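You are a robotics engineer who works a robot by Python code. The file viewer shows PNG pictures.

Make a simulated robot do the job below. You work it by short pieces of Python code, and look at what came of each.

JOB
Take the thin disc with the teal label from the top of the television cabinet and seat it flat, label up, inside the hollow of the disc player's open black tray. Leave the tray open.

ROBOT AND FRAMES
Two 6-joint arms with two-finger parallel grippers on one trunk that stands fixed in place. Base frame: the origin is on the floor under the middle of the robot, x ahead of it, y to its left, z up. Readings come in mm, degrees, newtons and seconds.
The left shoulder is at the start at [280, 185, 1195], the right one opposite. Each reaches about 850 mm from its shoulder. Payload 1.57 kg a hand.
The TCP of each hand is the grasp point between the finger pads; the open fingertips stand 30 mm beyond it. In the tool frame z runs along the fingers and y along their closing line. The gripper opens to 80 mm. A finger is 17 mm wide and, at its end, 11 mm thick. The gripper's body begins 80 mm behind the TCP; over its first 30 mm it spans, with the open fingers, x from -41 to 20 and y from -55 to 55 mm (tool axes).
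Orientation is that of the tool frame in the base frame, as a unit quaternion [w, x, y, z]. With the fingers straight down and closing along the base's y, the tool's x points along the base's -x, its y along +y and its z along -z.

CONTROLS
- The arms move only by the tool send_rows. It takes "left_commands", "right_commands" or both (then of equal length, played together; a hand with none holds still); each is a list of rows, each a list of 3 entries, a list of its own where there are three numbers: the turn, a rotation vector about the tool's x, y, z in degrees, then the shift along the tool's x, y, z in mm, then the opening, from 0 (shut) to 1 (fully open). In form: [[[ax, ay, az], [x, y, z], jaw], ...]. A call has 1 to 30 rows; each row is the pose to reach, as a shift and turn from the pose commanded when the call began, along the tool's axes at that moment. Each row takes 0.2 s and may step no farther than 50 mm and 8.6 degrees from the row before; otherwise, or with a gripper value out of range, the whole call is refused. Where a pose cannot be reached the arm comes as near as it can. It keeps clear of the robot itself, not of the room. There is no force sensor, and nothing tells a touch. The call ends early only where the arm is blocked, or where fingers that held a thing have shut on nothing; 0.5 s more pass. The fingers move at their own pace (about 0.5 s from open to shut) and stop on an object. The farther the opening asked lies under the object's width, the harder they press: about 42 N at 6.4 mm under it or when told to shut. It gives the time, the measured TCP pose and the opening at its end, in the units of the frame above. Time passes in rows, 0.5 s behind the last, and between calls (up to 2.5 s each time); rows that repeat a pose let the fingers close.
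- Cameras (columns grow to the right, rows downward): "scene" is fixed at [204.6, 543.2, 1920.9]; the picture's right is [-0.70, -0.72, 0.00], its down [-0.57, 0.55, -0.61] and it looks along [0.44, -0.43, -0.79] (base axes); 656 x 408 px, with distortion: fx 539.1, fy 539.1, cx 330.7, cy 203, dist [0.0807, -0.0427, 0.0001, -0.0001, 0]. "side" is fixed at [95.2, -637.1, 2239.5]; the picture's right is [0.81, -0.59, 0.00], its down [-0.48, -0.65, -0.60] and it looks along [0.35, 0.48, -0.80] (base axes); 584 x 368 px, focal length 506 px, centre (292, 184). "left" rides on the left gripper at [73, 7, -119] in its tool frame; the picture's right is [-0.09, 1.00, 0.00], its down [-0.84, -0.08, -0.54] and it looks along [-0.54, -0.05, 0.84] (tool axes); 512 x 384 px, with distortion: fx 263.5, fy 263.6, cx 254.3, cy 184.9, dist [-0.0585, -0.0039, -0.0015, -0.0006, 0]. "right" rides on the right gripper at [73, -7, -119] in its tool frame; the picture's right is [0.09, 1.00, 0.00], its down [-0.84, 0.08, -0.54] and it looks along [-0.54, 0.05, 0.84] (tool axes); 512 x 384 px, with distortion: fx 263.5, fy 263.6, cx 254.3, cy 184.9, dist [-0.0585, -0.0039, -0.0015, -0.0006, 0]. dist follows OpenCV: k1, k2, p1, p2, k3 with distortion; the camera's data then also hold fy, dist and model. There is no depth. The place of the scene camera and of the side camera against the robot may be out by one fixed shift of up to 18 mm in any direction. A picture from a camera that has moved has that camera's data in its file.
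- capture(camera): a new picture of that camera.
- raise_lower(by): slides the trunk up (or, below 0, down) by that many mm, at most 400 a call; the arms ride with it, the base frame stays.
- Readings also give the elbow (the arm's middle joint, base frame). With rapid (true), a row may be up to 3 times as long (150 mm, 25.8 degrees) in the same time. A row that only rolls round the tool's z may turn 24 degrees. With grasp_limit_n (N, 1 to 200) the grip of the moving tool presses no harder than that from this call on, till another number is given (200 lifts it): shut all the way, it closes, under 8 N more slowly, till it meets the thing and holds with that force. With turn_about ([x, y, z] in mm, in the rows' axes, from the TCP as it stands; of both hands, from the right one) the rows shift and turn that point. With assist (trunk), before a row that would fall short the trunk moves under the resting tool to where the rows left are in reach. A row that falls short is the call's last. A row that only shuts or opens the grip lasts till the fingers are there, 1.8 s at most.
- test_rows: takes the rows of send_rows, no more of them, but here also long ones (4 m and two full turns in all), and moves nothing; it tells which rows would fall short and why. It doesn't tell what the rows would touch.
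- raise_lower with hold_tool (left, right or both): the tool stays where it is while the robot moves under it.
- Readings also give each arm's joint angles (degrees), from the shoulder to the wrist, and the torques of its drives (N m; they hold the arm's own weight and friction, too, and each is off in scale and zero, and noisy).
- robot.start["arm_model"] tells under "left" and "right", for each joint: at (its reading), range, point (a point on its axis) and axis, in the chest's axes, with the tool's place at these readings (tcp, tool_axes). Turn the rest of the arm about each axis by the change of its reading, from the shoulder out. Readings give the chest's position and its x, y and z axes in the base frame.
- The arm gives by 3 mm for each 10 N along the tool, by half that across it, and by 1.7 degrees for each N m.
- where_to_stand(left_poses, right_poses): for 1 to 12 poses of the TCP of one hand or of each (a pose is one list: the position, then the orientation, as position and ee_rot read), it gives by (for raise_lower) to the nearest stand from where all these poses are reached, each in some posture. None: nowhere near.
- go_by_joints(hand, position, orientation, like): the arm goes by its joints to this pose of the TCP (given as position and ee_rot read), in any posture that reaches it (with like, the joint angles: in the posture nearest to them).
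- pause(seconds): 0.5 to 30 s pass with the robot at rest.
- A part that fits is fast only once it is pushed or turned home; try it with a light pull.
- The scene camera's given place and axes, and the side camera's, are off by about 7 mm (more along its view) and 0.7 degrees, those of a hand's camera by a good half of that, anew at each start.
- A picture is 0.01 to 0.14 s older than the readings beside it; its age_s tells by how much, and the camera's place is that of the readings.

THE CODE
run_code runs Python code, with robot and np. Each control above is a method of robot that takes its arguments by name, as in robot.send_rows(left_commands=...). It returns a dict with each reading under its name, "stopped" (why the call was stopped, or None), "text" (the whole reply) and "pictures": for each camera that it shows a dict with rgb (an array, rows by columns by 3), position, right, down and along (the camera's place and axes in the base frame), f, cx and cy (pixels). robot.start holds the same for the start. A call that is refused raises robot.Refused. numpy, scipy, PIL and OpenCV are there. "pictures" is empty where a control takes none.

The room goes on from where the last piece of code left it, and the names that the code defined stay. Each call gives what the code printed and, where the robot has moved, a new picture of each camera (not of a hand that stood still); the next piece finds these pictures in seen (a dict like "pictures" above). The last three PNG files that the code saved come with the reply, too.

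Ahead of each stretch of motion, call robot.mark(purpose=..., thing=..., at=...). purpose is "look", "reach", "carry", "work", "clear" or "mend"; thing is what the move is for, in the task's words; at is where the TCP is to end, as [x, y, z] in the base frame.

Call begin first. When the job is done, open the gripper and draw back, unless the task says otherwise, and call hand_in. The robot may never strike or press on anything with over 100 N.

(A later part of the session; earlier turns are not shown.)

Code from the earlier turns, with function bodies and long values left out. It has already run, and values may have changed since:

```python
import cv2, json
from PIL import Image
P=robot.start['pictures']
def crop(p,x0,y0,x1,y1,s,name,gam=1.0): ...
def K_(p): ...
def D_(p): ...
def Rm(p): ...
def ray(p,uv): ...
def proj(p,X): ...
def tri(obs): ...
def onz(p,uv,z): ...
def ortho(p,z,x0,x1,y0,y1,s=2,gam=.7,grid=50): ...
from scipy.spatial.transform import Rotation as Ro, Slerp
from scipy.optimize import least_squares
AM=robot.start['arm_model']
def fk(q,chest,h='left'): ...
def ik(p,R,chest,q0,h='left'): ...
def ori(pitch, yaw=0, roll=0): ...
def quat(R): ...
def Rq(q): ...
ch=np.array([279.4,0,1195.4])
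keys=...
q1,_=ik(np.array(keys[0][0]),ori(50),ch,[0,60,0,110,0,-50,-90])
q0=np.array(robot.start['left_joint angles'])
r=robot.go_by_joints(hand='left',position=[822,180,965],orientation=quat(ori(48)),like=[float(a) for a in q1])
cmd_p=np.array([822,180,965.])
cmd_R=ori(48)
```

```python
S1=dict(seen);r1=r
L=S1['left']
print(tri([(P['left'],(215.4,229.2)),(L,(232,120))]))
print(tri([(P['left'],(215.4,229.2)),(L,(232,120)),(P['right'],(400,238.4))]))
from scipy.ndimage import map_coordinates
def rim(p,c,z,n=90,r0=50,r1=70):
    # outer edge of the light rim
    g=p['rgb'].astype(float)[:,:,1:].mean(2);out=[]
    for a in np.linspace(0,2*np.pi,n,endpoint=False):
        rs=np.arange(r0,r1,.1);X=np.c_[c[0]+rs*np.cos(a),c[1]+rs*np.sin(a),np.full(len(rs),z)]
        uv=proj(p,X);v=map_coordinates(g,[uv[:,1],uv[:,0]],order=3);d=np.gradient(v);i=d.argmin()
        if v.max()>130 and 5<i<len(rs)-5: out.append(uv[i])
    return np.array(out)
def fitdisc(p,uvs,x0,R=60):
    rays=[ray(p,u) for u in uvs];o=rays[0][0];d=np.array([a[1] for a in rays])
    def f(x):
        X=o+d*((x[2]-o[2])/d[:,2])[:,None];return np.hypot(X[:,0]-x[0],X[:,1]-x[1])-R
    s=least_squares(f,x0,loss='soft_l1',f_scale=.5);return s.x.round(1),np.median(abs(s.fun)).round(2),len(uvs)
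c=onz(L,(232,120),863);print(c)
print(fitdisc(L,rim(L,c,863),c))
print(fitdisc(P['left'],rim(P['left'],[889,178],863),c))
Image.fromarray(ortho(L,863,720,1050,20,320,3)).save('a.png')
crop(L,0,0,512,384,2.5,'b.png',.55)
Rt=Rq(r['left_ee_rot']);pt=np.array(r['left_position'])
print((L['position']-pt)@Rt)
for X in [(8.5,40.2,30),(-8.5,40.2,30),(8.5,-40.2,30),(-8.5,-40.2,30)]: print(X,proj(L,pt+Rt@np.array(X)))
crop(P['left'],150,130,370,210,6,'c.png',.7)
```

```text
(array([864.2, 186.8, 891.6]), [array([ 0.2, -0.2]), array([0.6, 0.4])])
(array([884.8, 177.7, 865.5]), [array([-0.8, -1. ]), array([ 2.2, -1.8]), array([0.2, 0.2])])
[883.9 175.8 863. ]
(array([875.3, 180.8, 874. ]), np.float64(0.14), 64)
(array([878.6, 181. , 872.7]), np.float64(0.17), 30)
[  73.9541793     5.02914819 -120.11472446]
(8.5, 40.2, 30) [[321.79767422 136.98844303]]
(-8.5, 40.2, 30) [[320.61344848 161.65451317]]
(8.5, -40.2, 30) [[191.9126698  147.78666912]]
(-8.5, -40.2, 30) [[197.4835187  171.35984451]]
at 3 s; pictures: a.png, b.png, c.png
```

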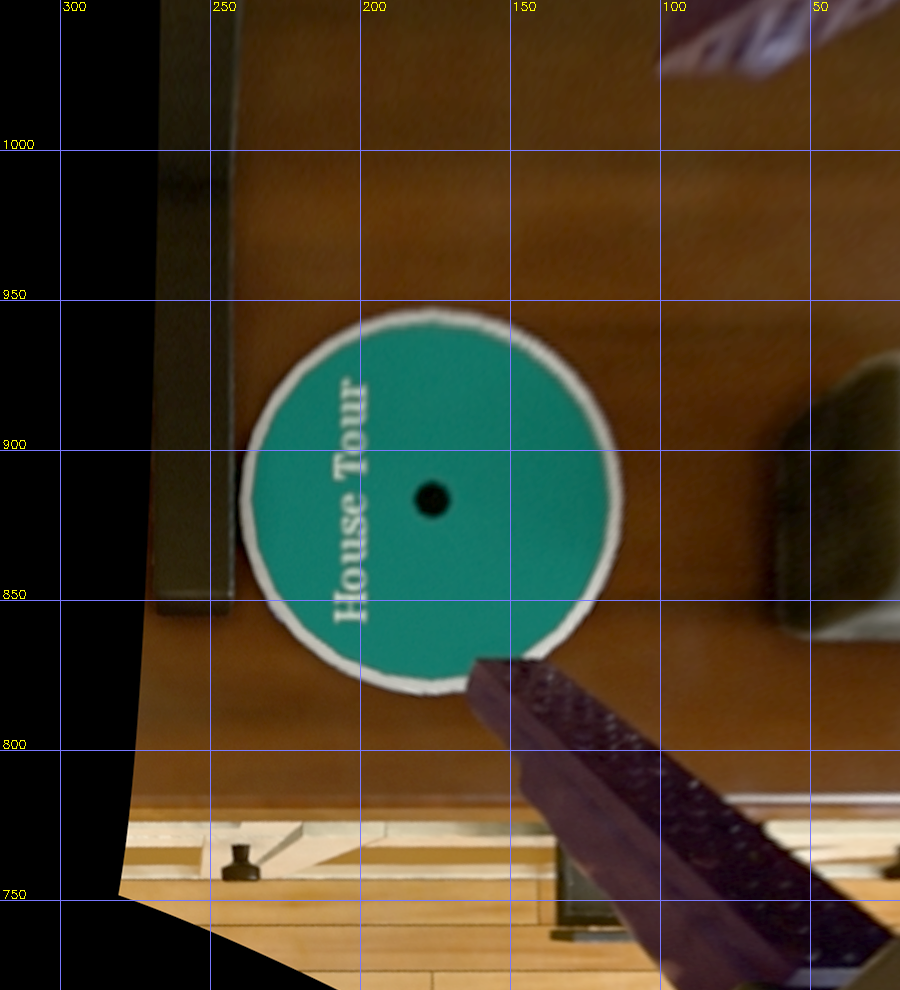

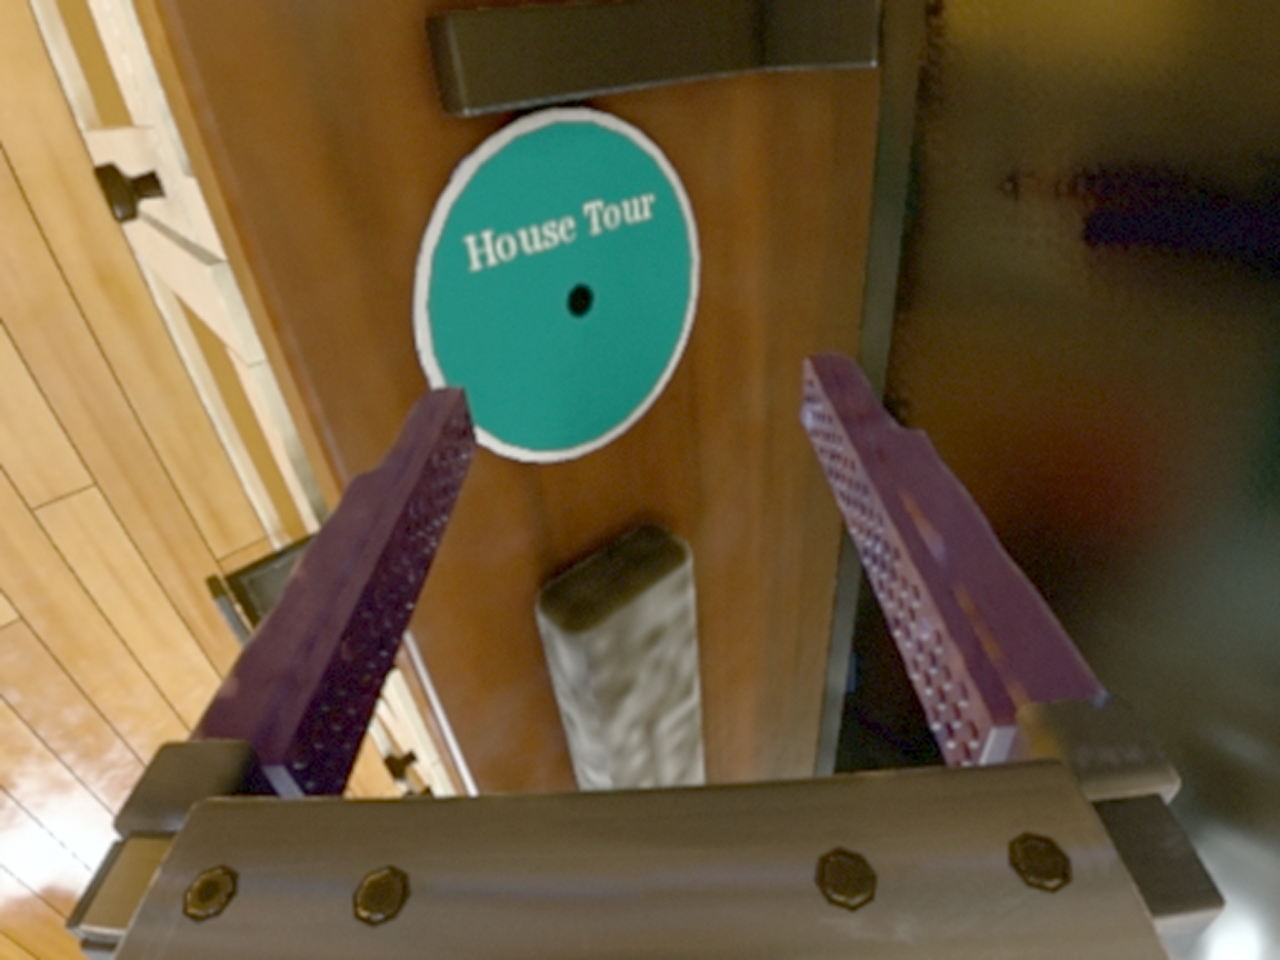

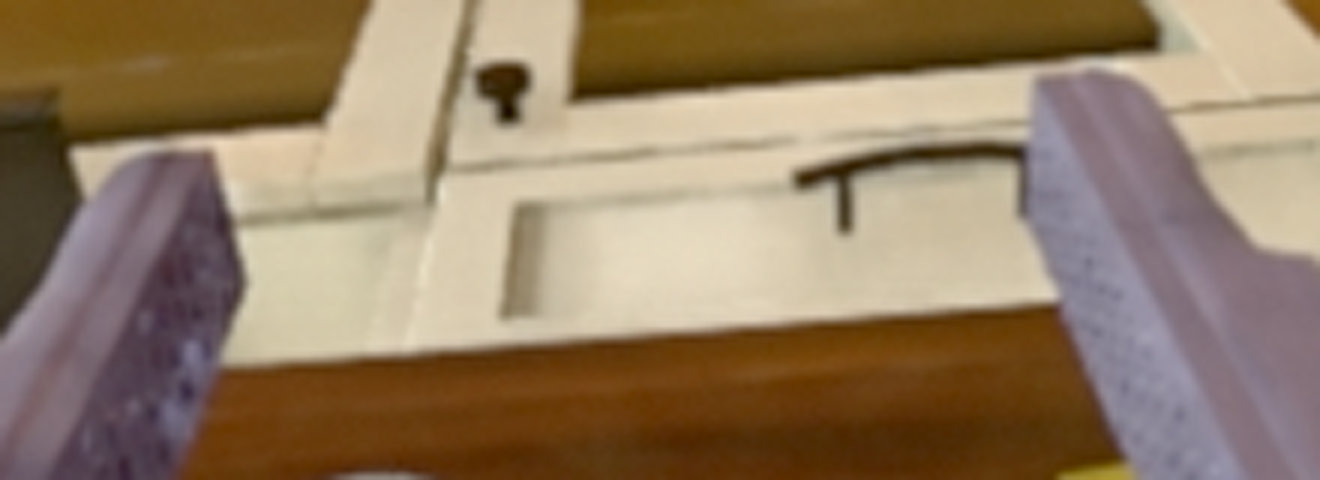

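```python
def avg(cam,n=6):
    ps=[robot.capture(camera=cam)['pictures'][cam] for i in range(n)]
    p=dict(ps[0]);p['rgb']=np.mean([a['rgb'] for a in ps],0).astype(np.float32)
    print(cam,[a['position'] for a in ps[:3]],np.std([a['rgb'] for a in ps],0).mean());return p
A1={k:avg(k) for k in ['scene','side','left','right']}
def gcrop(p,x0,y0,x1,y1,s,gam=.6,step=10):
    im=(255*(np.clip(p['rgb'][y0:y1,x0:x1],0,255)/255.)**gam).astype(np.uint8)
    im=cv2.resize(im,None,fx=s,fy=s,interpolation=cv2.INTER_CUBIC)
    for x in range(-(-x0//step)*step,x1,step):
        u=int((x-x0+.5)*s);cv2.putText(im,str(x),(u-10,10),0,.35,(0,255,255))
        for y in range(-(-y0//step)*step,y1,step):
            v=int((y-y0+.5)*s);cv2.circle(im,(u,v),1,(0,255,255),-1)
    for y in range(-(-y0//step)*step,y1,step): cv2.putText(im,str(y),(0,int((y-y0+.5)*s)+4),0,.35,(0,255,255))
    return im
def sv(im,n): Image.fromarray(im).save(n)
def tiles(items,name,h=12,s=10,cols=6,gam=.6):
    T=[]
    for p,uv,lab in items:
        M=np.array([[1/s,0,uv[0]-h],[0,1/s,uv[1]-h]])
        im=cv2.warpAffine(p['rgb'].astype(np.float32),M,(2*h*s,2*h*s),flags=cv2.INTER_CUBIC|cv2.WARP_INVERSE_MAP)
        im=(255*(np.clip(im,0,255)/255.)**gam).astype(np.uint8)
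        cv2.drawMarker(im,(h*s,h*s),(255,0,0),0,12,1);cv2.putText(im,f'{lab} {uv[0]:.1f},{uv[1]:.1f}',(3,12),0,.42,(0,255,255));im[0]=0;im[:,0]=0;T.append(im)
    while len(T)%cols:T.append(T[0]*0)
    sv(np.vstack([np.hstack(T[i:i+cols]) for i in range(0,len(T),cols)]),name)
V={'L0':P['left'],'L1':A1['left'],'R':A1['right'],'sc':A1['scene'],'si':A1['side'],'si0':P['side'],'sc0':P['scene']}
obs={'hole':{'L0':(215.4,229.2),'L1':(231.7,119.8),'R':(400,238.4),'sc0':(238,226.6)},
'knob':{'L0':(233.5,143.2),'L1':(46,76.5),'R':(381,145),'sc':(264,317),'si0':(303.5,209)},
'k2':{'L0':(75,158),'R':(194,128.5),'si':(398,312)},
'k3':{'L0':(57.5,159.5),'R':(171,127),'si':(412,327)},
'foot':{'L0':(240,218.5),'L1':(183,45),'R':(435,230),'sc':(224,249.5)},
'bookA':{'L0':(327,211),'sc':(148,307),'si0':(282,113),'R':(489,268)},
'bookB':{'L0':(333,254),'sc':(108,272),'si0':(305,97)},
'bookC':{'L0':(419,198),'sc':(68,383),'si0':(245.5,89)},
}
tiles([(V[v],uv,k+' '+v) for k,o in obs.items() for v,uv in o.items()],'a.png')
gob={'left':{'t+':(322,142.5),'b+':(320.5,166),'t-':(185,155),'b-':(190.4,177.5),'o-':(84,356.5),'i-':(152,357.5),'i+':(338,351),'o+':(415,344)},
'right':{'t+':(318,150.5),'b+':(312,172),'t-':(185,140),'b-':(186,163),'o-':(100,313),'i-':(171,318),'i+':(340,326),'o+':(404,326)}}
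tiles([(P[h],uv,k+' '+h) for h,o in gob.items() for k,uv in o.items()],'b.png',h=15,cols=4)
```

```text
scene [array([ 204.6,  543.2, 1920.9]), array([ 204.6,  543.2, 1920.9]), array([ 204.6,  543.2, 1920.9])] 0.6552780229279843
side [array([  95.2, -637.1, 2239.5]), array([  95.2, -637.1, 2239.5]), array([  95.2, -637.1, 2239.5])] 0.6488454912042155
left [array([ 746.6,  254.7, 1058. ]), array([ 746.6,  254.7, 1058. ]), array([ 746.6,  254.7, 1058. ])] 1.7097983944194106
right [array([ 510.7, -179.1, 1276.9]), array([ 510.7, -179.1, 1276.9]), array([ 510.7, -179.1, 1276.9])] 2.771600158398161
at 3 s; pictures: a.png, b.png
```

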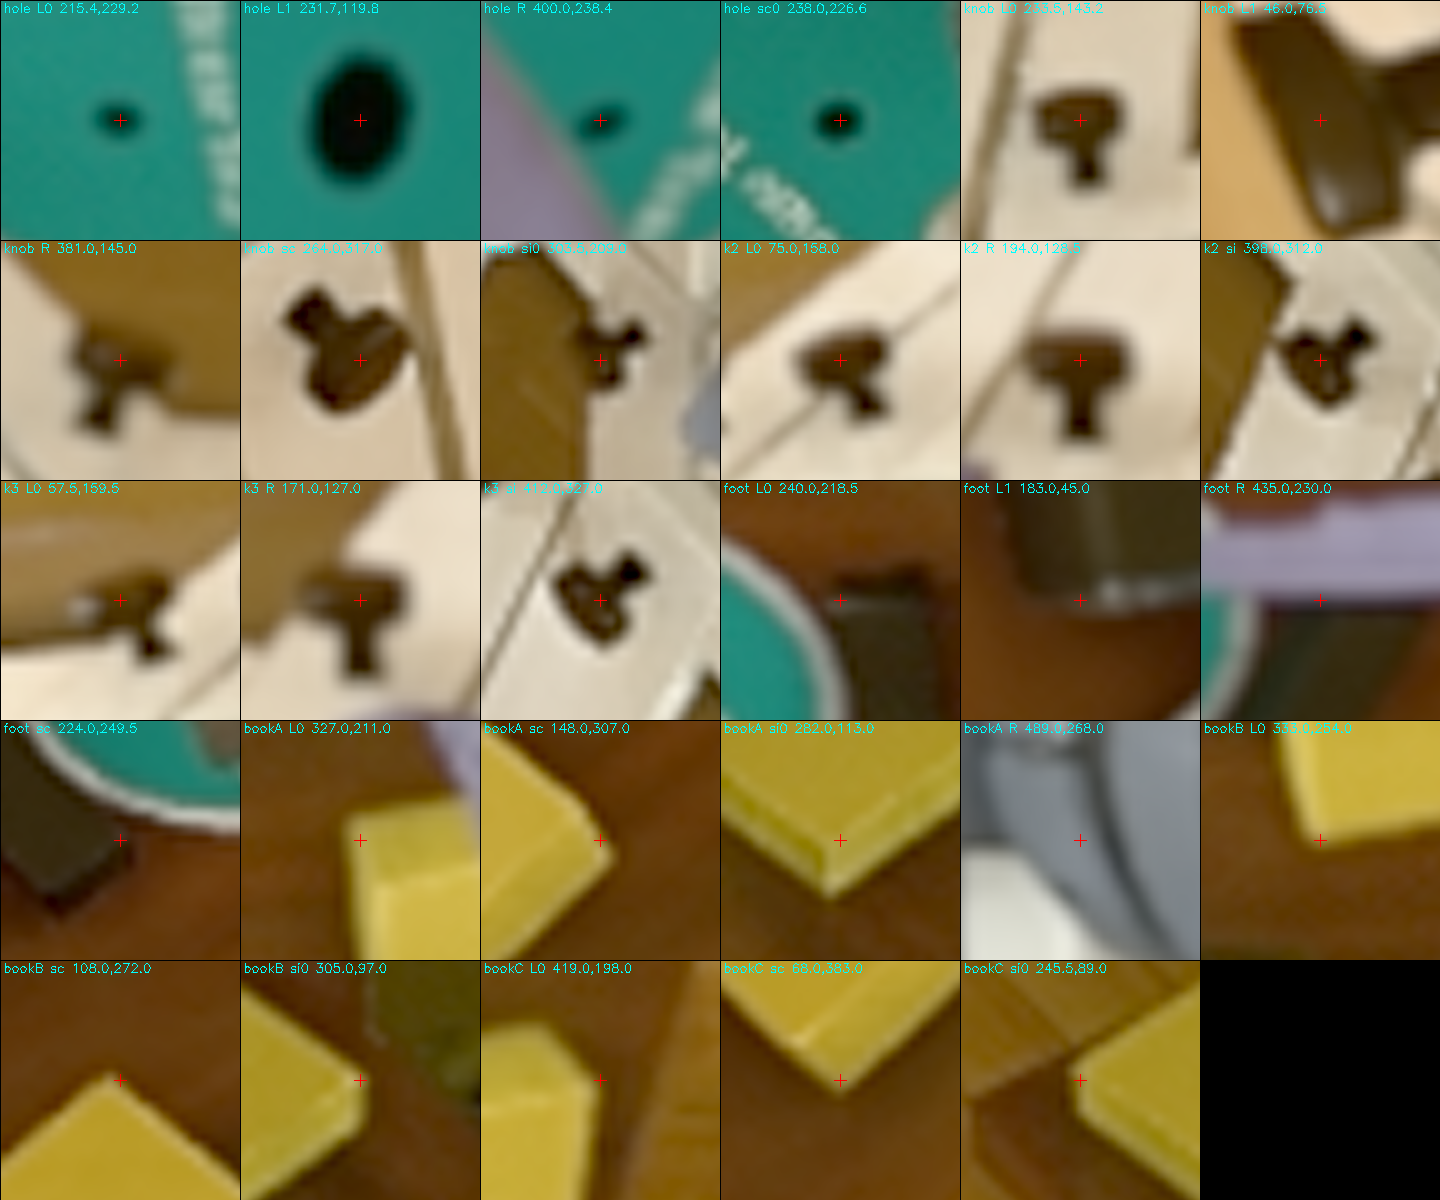

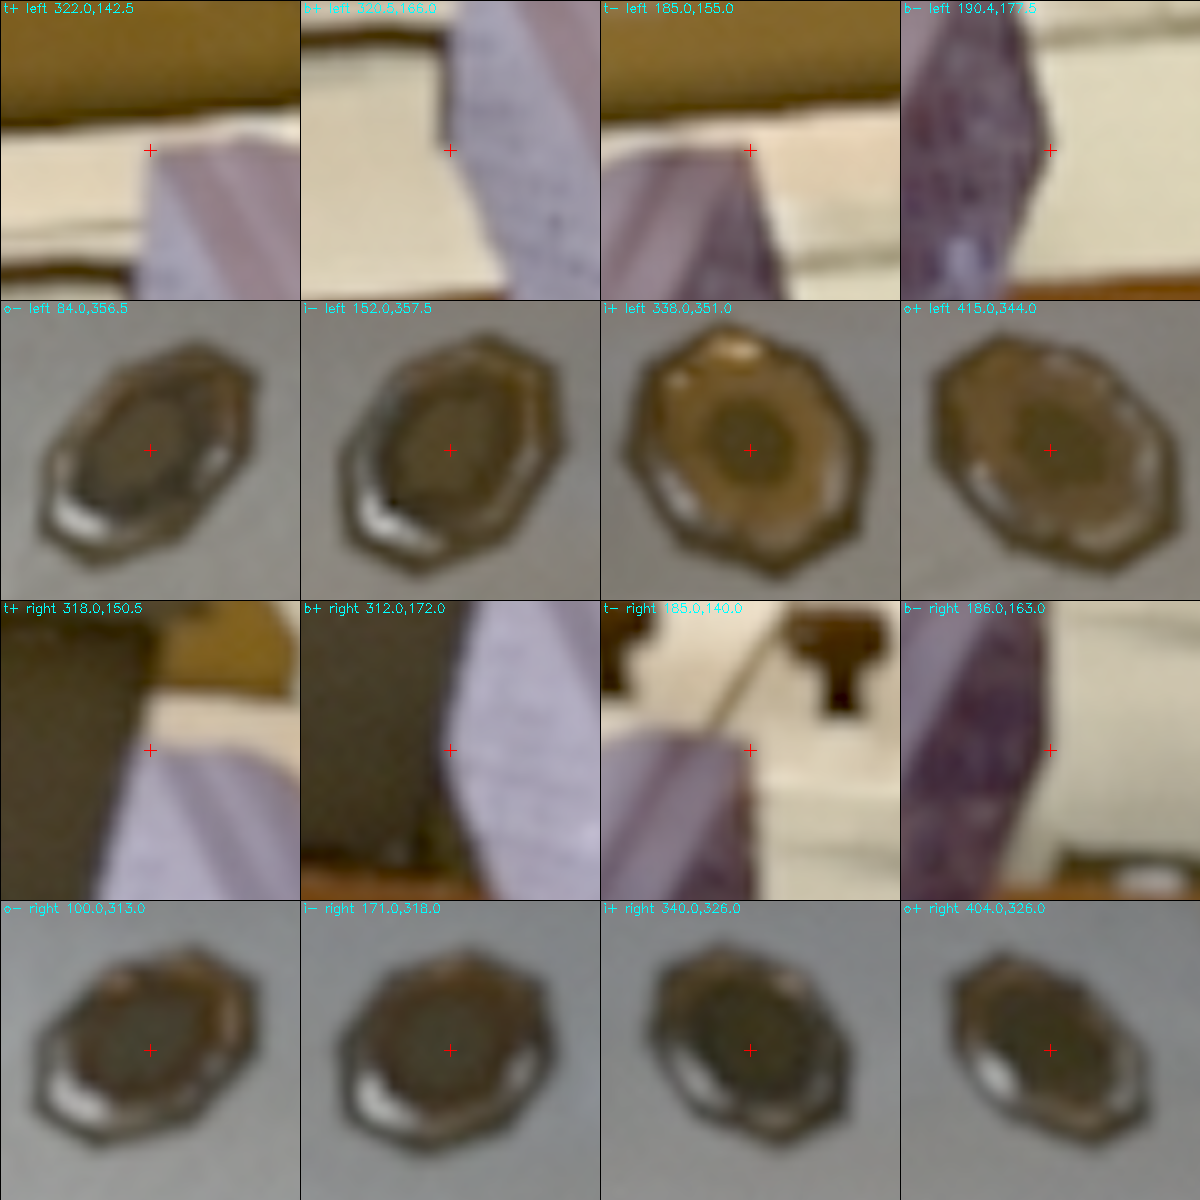

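```python
obs={'hole':{'L0':(215.3,229.1),'L1':(231.6,119.8),'R':(400.1,238.5),'sc':(237.9,226.7)},
'knob':{'L0':(233.4,142.8),'L1':(45.7,76.3),'R':(381,145.2),'sc':(263.7,317),'si':(303.1,208.7)},
'k2':{'L0':(75.4,157.8),'R':(193.8,128.3),'si':(397.7,312.9)},
'k3':{'L0':(57.5,159.7),'R':(170.6,126.8),'si':(411.2,327.4)},
'foot':{'L0':(239.8,219),'L1':(185.3,45.3),'sc':(223.8,248.8)},
'bookA':{'L0':(325.5,208.8),'sc':(149.6,308.8),'si':(281,118.8)},
'bookB':{'L0':(332.3,254.8),'sc':(107,271.3),'si':(305.6,96.8)},
'bookC':{'L0':(414,192.3),'sc':(68,384.5),'si':(245.5,92.5)},
}
gob={'left':{'t+':(322,142.3),'b+':(320.3,165.5),'t-':(185,154.5),'b-':(190.4,177),'o-':(84,356.8),'i-':(152.2,357.8),'i+':(337.9,351),'o+':(415.4,344.3)},
'right':{'t+':(317.2,150),'b+':(311.3,173),'t-':(184.8,138.8),'b-':(185.9,162.5),'o-':(99.8,312.7),'i-':(170.7,318),'i+':(339.6,325.7),'o+':(404,325.7)}}
views={'L0':(P['left'],'left'),'L1':(A1['left'],'left'),'R':(A1['right'],'right'),'sc':(A1['scene'],'scene'),'si':(A1['side'],'side')}
cams=['left','right','scene','side']
def corr(p,d):
    q=dict(p);R=Rm(p);q['position']=np.array(p['position'])+R@d[:3];R2=R@Ro.from_rotvec(np.radians(d[3:])).as_matrix()
    q['right'],q['down'],q['along']=R2.T;return q
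Rd=np.diag([-1,1,-1.])
mount={}
for h,y in (('left',7),('right',-7)):
    m=dict(P[h]);m['position']=np.array([73.3,y,-119.]);m['right'],m['down'],m['along']=(Rd.T@Rm(P[h])).T;mount[h]=m
def BA(usegrip=True,screws=False,extra=None):
    names=list(obs);X0=np.array([tri([(views[v][0],uv) for v,uv in obs[k].items()])[0] for k in names])
    hv=[v for v in views if views[v][1] in('left','right')]
    x0=np.r_[np.zeros(24),np.zeros(6*len(hv)),[8,40,30,20,-75,22,40],X0.ravel()]
    def un(x):
        C=dict(zip(cams,x[:24].reshape(4,6)));W=dict(zip(hv,x[24:24+6*len(hv)].reshape(-1,6)));g=x[24+6*len(hv):31+6*len(hv)];X=dict(zip(names,x[31+6*len(hv):].reshape(-1,3)))
        return C,W,g,X,{v:corr(p,C[c]+W.get(v,0)) for v,(p,c) in views.items()}
    def f(x):
        C,W,g,X,VV=un(x);res=[]
        for c in cams: res+=list(C[c]/(np.array([2.5,2.5,4,.3,.3,.3]) if c in mount else np.array([10,10,13,.5,.5,.5])))
        for v in hv: res+=list(W[v]/np.array([.8,.8,.8,.08,.08,.08]))
        for v in VV:
            ks=[k for k in names if v in obs[k]]
            if ks: res+=list(((proj(VV[v],np.array([X[k] for k in ks]))-np.array([obs[k][v] for k in ks]))/np.array([.2 if k.startswith('hole') else .45 for k in ks])[:,None]).ravel())
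        res+=list((g-[8,40,30,20,-75,22,40])/[.5,.5,usegrip if usegrip else 30,10,10,10,10])
        G={'t+':(g[0],g[1],g[2]),'b+':(-g[0],g[1],g[2]),'t-':(g[0],-g[1],g[2]),'b-':(-g[0],-g[1],g[2])}
        if screws:G.update({'i+':(g[3],g[5],g[4]),'i-':(g[3],-g[5],g[4]),'o+':(g[3],g[6],g[4]),'o-':(g[3],-g[6],g[4])})
        for h in mount: res+=list(((proj(corr(mount[h],C[h]),np.array(list(G.values())))-np.array([gob[h][k] for k in G]))/.6).ravel())
        if extra: res+=list(extra(X,VV))
        return np.array(res)
    s=least_squares(f,x0,loss='soft_l1',f_scale=2);C,W,g,X,VV=un(s.x);sd=np.sqrt(np.diag(np.linalg.inv(s.jac.T@s.jac)))
    print('cost',round(s.cost,1),'g',g.round(1));[print(' ',c,C[c].round(2)) for c in cams]
    for k,e in zip(names,sd[31+6*len(hv):].reshape(-1,3)):print(' ',k,X[k].round(1),e.round(1))
    return C,X,VV
for ug,sc in((0,False),(1,False),(2,True)):
    C,X,VV=BA(ug,sc);c=X['hole'];u=rim(VV['L1'],c,c[2]);pts=np.array([onz(VV['L1'],a,c[2]) for a in u]);print('radius',np.percentile(np.hypot(*(pts[:,:2]-c[:2]).T),[10,50,90]))
```

```text
cost 13.6 g [  7.9  40.2  27.4  20.  -75.   22.   40. ]
  left [ 0.53 -2.95  5.22 -0.07 -0.14  0.  ]
  right [ 1.22  1.04 -0.42  0.23  0.42  0.09]
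  scene [11.83  0.48 -8.07 -0.06  0.02  0.19]
  side [-0.77  4.08 -7.41 -0.19 -0.03  0.2 ]
  hole [879.6 180.2 869.9] [1.7 1.1 2.4]
  knob [779.3 219.9 590.7] [1.8 1.2 3.9]
  k2 [ 780.3 -312.5  589. ] [2.6 2.8 5.5]
  k3 [ 779.9 -376.2  592. ] [2.7 3.2 5.6]
  foot [845.3 243.7 878.4] [2.8 1.1 4.7]
  bookA [841.8 445.9 869.6] [3.4 1.7 4.5]
  bookB [968.6 463.9 895.8] [4.1 1.8 4.3]
  bookC [812.4 643.4 872.2] [3.8 3.3 5.2]
radius [59.32841157 59.70279853 60.49833255]
cost 14.3 g [  8.   40.4  29.5  20.  -75.   22.   40. ]
  left [ 0.48 -4.17  6.16 -0.14 -0.13  0.01]
  right [ 1.28 -0.18  0.49  0.16  0.4   0.11]
  scene [ 1.15e+01  1.18e+00 -7.76e+00 -4.00e-02  1.00e-02  1.80e-01]
  side [-0.79  4.31 -7.93 -0.19 -0.01  0.18]
  hole [880.4 180.3 868.7] [1.6 1.1 2.1]
  knob [780.  220.  589.3] [1.7 1.2 3.7]
  k2 [ 781.2 -312.9  587.1] [2.5 2.8 5.3]
  k3 [ 780.9 -376.7  590.1] [2.5 3.2 5.4]
  foot [846.2 243.9 876.9] [2.7 1.1 4.5]
  bookA [842.4 446.2 868.4] [3.3 1.7 4.4]
  bookB [969.3 464.2 894.7] [4.1 1.8 4.2]
  bookC [812.9 643.9 871.1] [3.8 3.3 5.1]
radius [59.32325683 59.7380073  60.54791602]
cost 17.2 g [  8.   40.4  28.8  18.6 -88.1  18.4  33.5]
  left [ 0.4  -3.9   6.04 -0.13 -0.13 -0.03]
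  right [0.84 0.29 0.26 0.21 0.51 0.11]
  scene [11.44  1.4  -6.96 -0.03  0.02  0.16]
  side [-0.96  4.23 -6.2  -0.19 -0.02  0.17]
  hole [879.8 180.5 869.3] [1.5 1.  2.1]
  knob [779.5 220.  590.5] [1.5 1.1 3.4]
  k2 [ 780.7 -312.1  588.4] [2.3 2.3 4.6]
  k3 [ 780.4 -375.8  591.4] [2.4 2.6 4.6]
  foot [845.8 243.9 877.4] [2.7 1.  4.5]
  bookA [841.8 446.  869.1] [3.2 1.7 4.3]
  bookB [968.5 464.  895.3] [3.9 1.8 4.1]
  bookC [812.2 643.4 871.7] [3.6 3.2 5. ]
radius [59.21498717 59.54561705 60.39437063]
at 3 s; pictures: none, as the robot has not moved
```

```python
def mkrows(poses):
    return [[[float(a) for a in np.degrees(Ro.from_matrix(cmd_R.T@R).as_rotvec())],[float(a) for a in cmd_R.T@(np.array(p)-cmd_p)],float(j)] for p,R,j in poses]
from scipy.interpolate import PchipInterpolator
cur=np.array([822,180,965,48,0,1.]) # x y z pitch yaw jaw
def plan(wps):
    t=np.r_[0,np.cumsum([w[1] for w in wps])];Y=np.array([cur]+[w[0] for w in wps],float)
    f=PchipInterpolator(np.r_[-1,t,t[-1]+1],np.vstack([Y[0],Y,Y[-1]]));return f(np.arange(1,t[-1]+1))
def play(Y,test=False,**kw):
    global cur,cmd_p,cmd_R
    rows=mkrows([(y[:3],ori(y[3],y[4]),np.clip(y[5],0,1)) for y in Y])
    if test: r=robot.test_rows(left_commands=rows);print(r['text']);return r
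    r=robot.send_rows(left_commands=rows,**kw)
    cur=np.array(Y[-1]);cmd_p=cur[:3].copy();cmd_R=ori(cur[3],cur[4])
    print('cmd',cur.round(2),'stopped',r['stopped'])
    for k in ['left_position','left_gripper_width','left_joint angles','left_joint torques','chest position']:print(k,r[k])
    print('rot err',np.degrees(Ro.from_matrix(Rq(r['left_ee_rot'])@cmd_R.T).as_rotvec()).round(2))
    if r['stopped']:print(r['text'])
    return r
def go(wps,**kw): return play(plan(wps),**kw)
sv(ortho(VV['L1'],868,720,1050,20,320,3,grid=20),'a.png')
robot.mark(purpose='reach',thing='disc with the teal label',at=[863,180,896])
r2=go([([863,180,905,48,0,0],7)])
```

```text
cmd [863. 180. 905.  48.   0.   0.] stopped None
left_position [862.9, 180.2, 905.7]
left_gripper_width 0.0
left_joint angles [-0.7, 58.8, 0.0, 101.1, 1.1, -21.7, -90.5]
left_joint torques [0.5, -15.54, 0.42, -4.08, -0.13, -0.84, 0.1]
chest position [279.4, -0.1, 1195.4]
rot err [-0.15  0.41 -0.06]
at 5 s; pictures: scene, left, side, a.png
```

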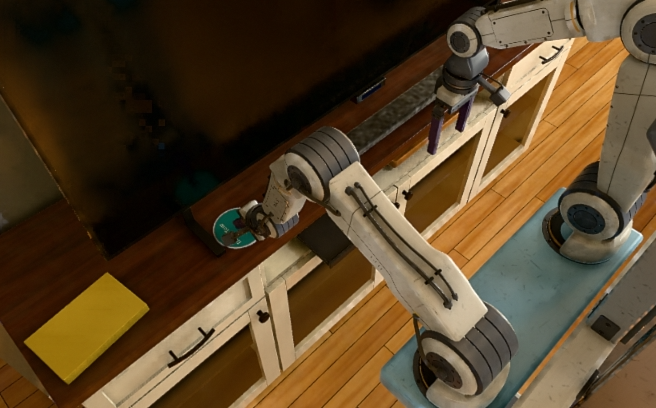

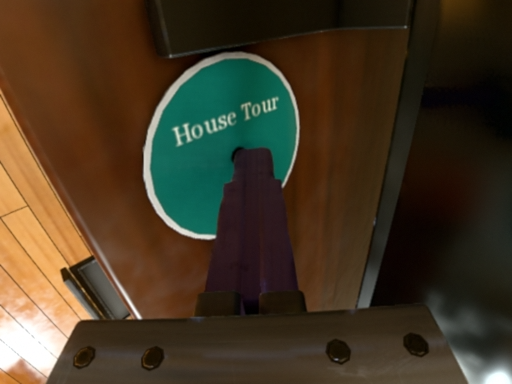

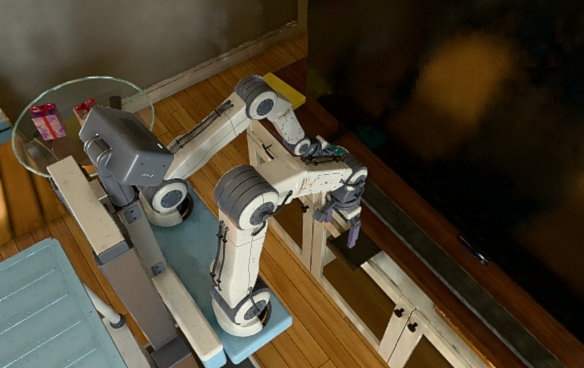

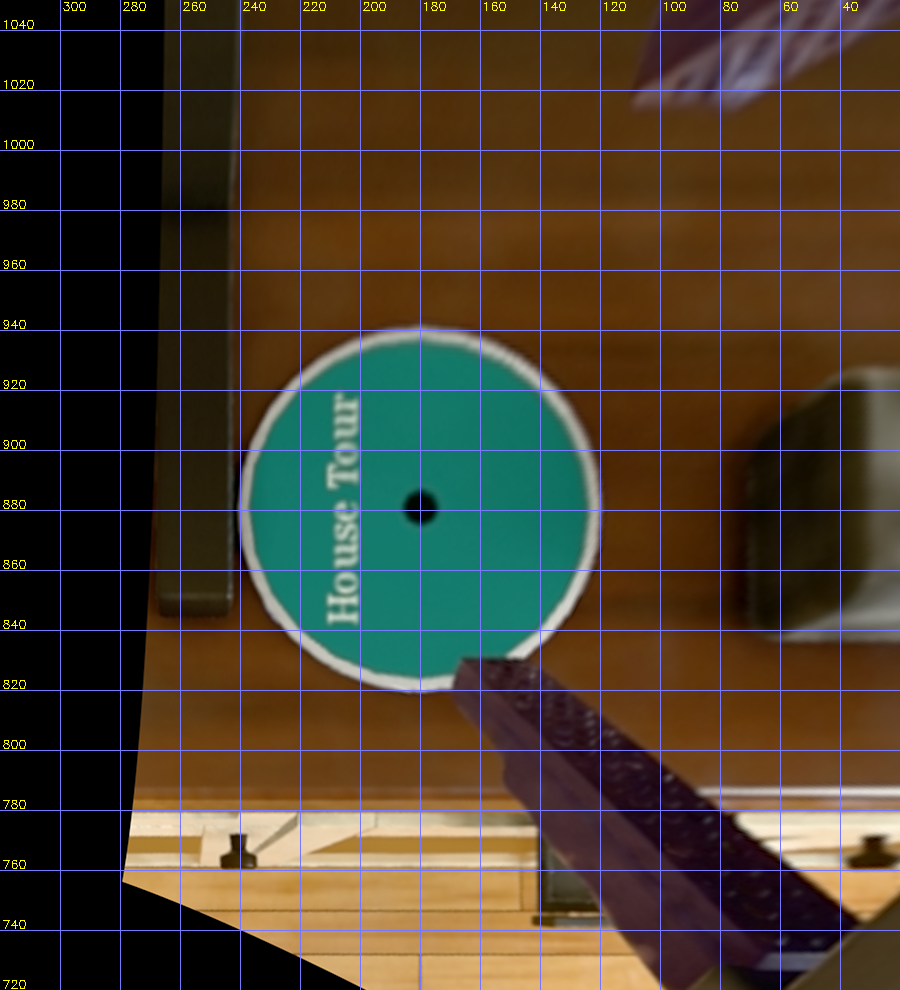

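```python
L2=avg('left');Lc=corr(L2,C['left'])
print(Lc['position'],(L2['position']-cmd_p)@cmd_R, np.degrees(Ro.from_matrix(Rm(L2)@Rm(A1['left']).T).as_rotvec()))
print(fitdisc(Lc,rim(Lc,[880,180],869),[880,180,869]))
print(fitdisc(VV['L1'],rim(VV['L1'],[880,180],869),[880,180,869]))
sv(ortho(Lc,868,720,1000,40,300,3,grid=20),'a.png')
sv(gcrop(L2,200,130,310,230,9,.5),'b.png')
sv(gcrop(L2,45,240,145,325,10,.5),'c.png')
mc=corr(mount['left'],C['left'])
def ontool(uv,x=8):
    o,d=ray(mc,uv);return (o+d*(x-o[0])/d[0]).round(1)
for uv in [(238,151),(235,155),(233.5,163),(233,178),(224,184),(267,148),(271,153)]:print(uv,ontool(uv))
```

```text
left [array([787.4, 255.5, 997.1]), array([787.4, 255.5, 997.1]), array([787.4, 255.5, 997.1])] 3.452433434181038
[792.48055483 255.46160953 991.99691729] [  75.5           5.44518004 -119.02991227] [ 0.063425    0.11302991 -0.16147068]
(array([879.8, 181.2, 867. ]), np.float64(0.1), 65)
(array([879.9, 180.5, 868.6]), np.float64(0.1), 72)
(238, 151) [ 8.  -8.4 26.6]
(235, 155) [ 8.  -9.8 21.7]
(233.5, 163) [  8.  -10.   12.2]
(233, 178) [ 8.  -9.2 -3.2]
(224, 184) [  8.  -13.2  -8. ]
(267, 148) [ 8.   8.4 27.3]
(271, 153) [ 8.  10.4 20.4]
at 5 s; pictures: a.png, b.png, c.png
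```

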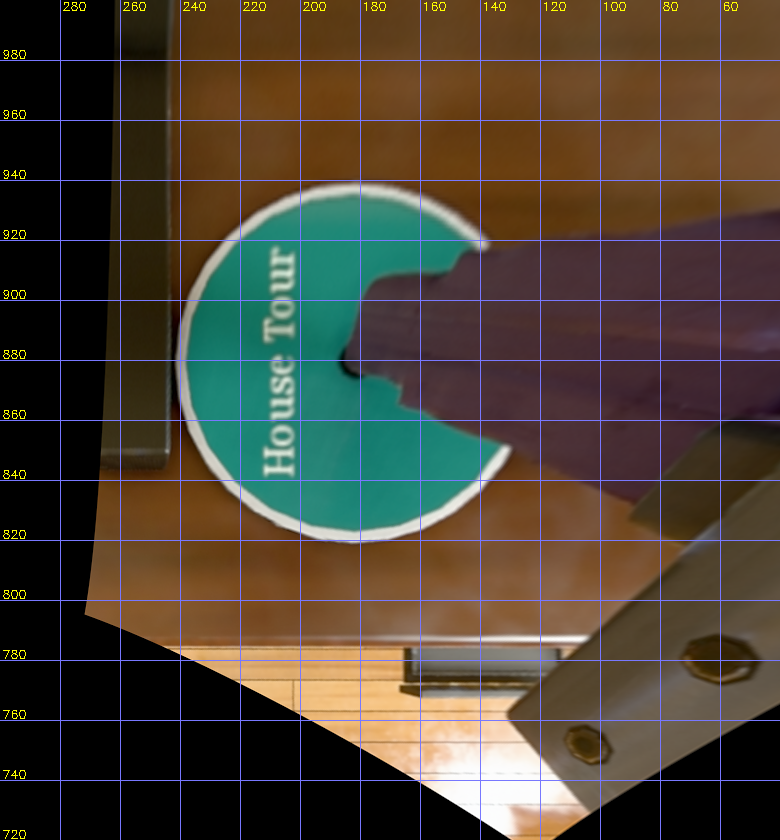

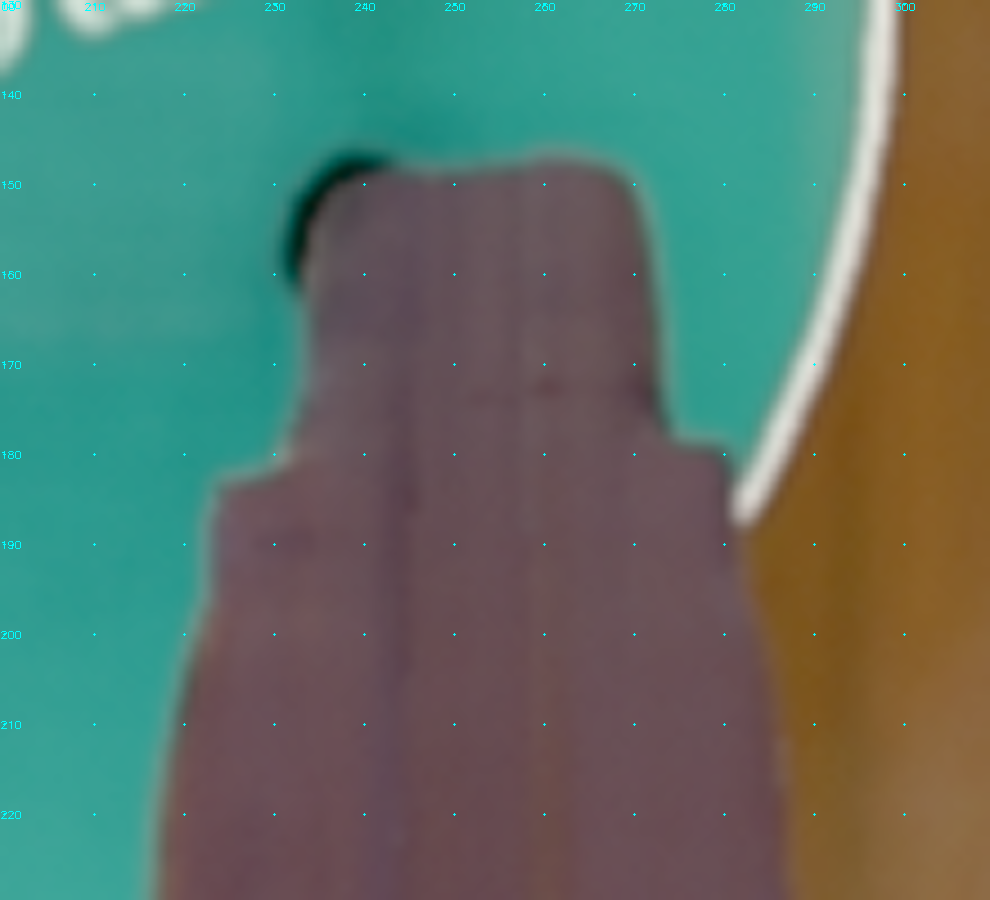

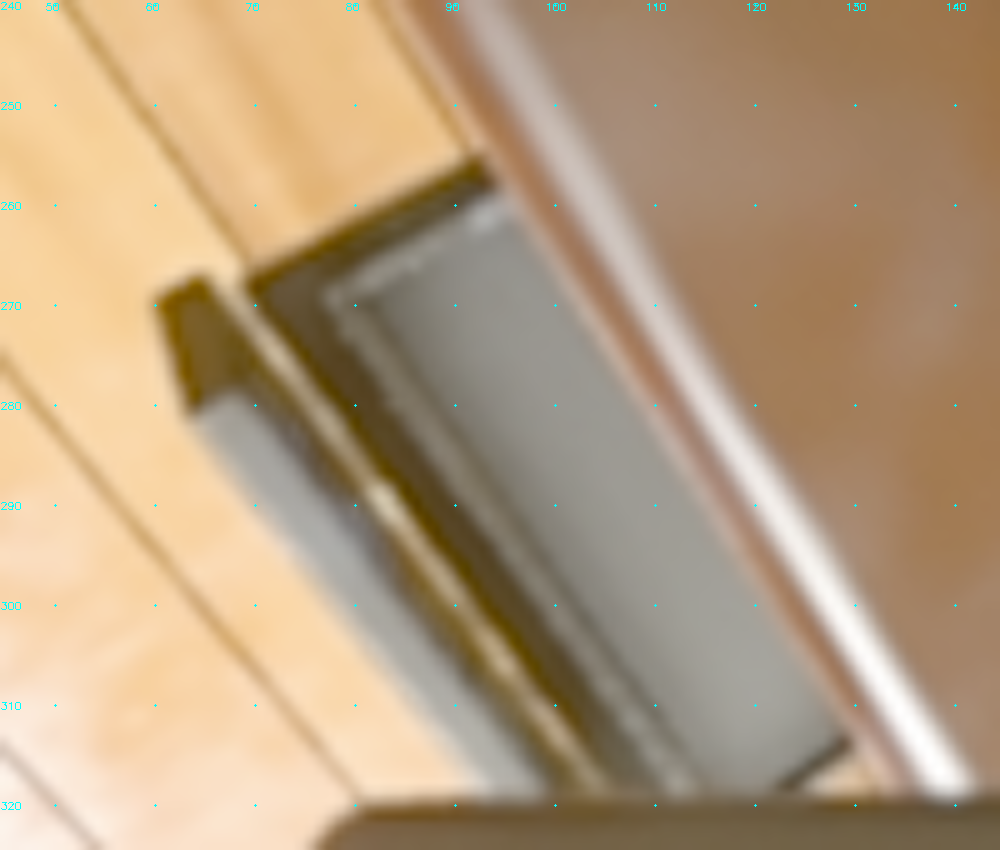

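```python
robot.mark(purpose='work',thing='disc with the teal label',at=[789,172,892])
r3=go([([862,180,892,48,0,0],4),([789,172,892,48,0,0],11)])
L3=avg('left',3);Lc=corr(L3,C['left']);print(Lc['position'])
try: print(fitdisc(Lc,rim(Lc,[808,173],868),[808,173,868]))
except Exception as e: print(e)
sv(ortho(Lc,868,720,1000,40,300,3,grid=20),'a.png')
```

```text
cmd [789. 172. 892.  48.   0.   0.] stopped None
left_position [792.4, 171.9, 897.4]
left_gripper_width 0.0
left_joint angles [-2.1, 56.3, 0.0, 117.7, 2.3, -37.1, -90.3]
left_joint torques [-0.46, -8.35, 0.38, 1.83, -0.06, 1.69, 0.02]
chest position [279.1, -0.2, 1195.5]
rot err [-0.03 -1.15  0.08]
left [array([715.7, 245.6, 988.9]), array([715.7, 245.6, 988.9]), array([715.7, 245.6, 988.9])] 2.458737544300488
[720.90353052 245.563302   983.92171081]
(array([811.3, 171.7, 868.8]), np.float64(0.3), 67)
at 8 s; pictures: scene, left, side, a.png
```

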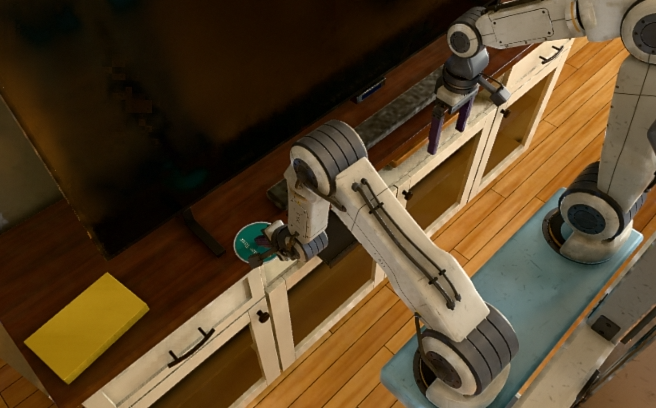

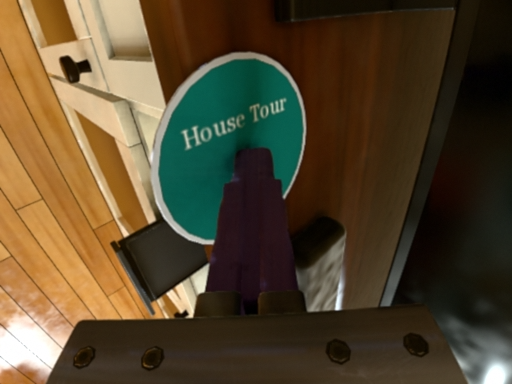

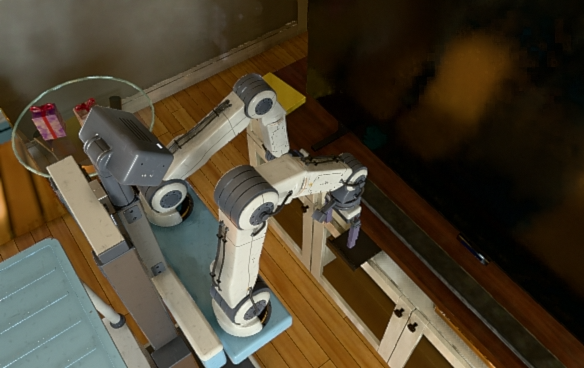

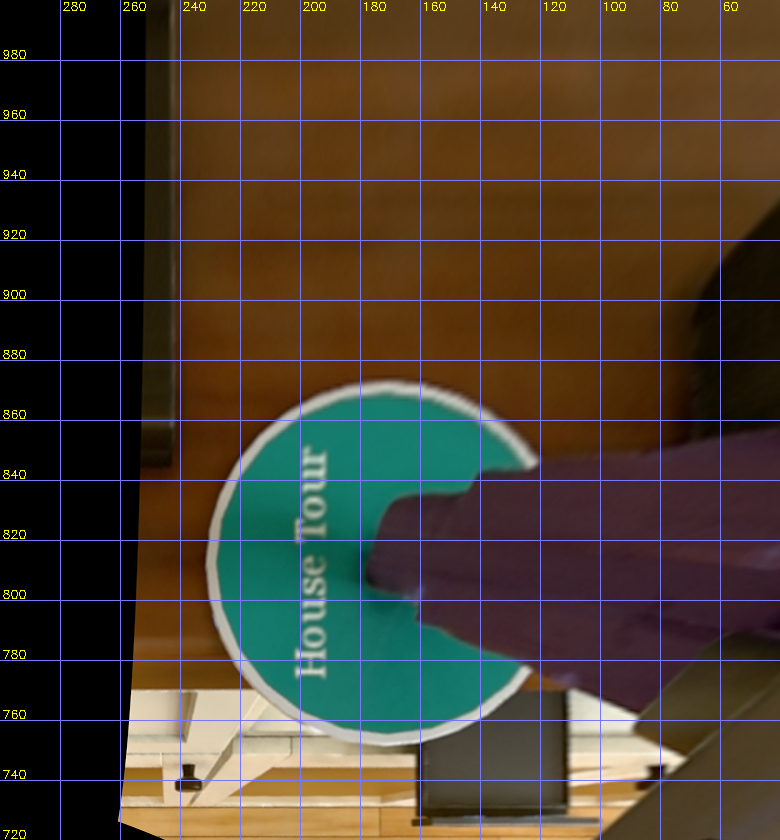

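```python
L3=avg('left',12)
def stretch(p,lo,hi):
    q=dict(p);q['rgb']=np.clip((p['rgb'].astype(np.float32)-lo)/(hi-lo),0,1)*255;return q
sv(gcrop(stretch(L3,0,90),100,205,220,325,9,.8),'a.png')
A3={k:avg(k,8) for k in ['scene','side','right']}
sv(gcrop(stretch(A1['scene'],0,90),285,195,375,275,11,.8),'b.png')
sv(gcrop(stretch(A3['right'],0,90),245,115,335,195,11,.8),'c.png')
```

```text
left [array([715.7, 245.6, 988.9]), array([715.7, 245.6, 988.9]), array([715.7, 245.6, 988.9])] 3.085174347833749
scene [array([ 204.6,  543.2, 1920.9]), array([ 204.6,  543.2, 1920.9]), array([ 204.6,  543.2, 1920.9])] 0.6824957177022721
side [array([  95.2, -637.1, 2239.5]), array([  95.2, -637.1, 2239.5]), array([  95.2, -637.1, 2239.5])] 0.6749869708523887
right [array([ 510.5, -179.2, 1277. ]), array([ 510.5, -179.2, 1277. ]), array([ 510.5, -179.2, 1277. ])] 5.780388453207187
at 8 s; pictures: a.png, b.png, c.png
```

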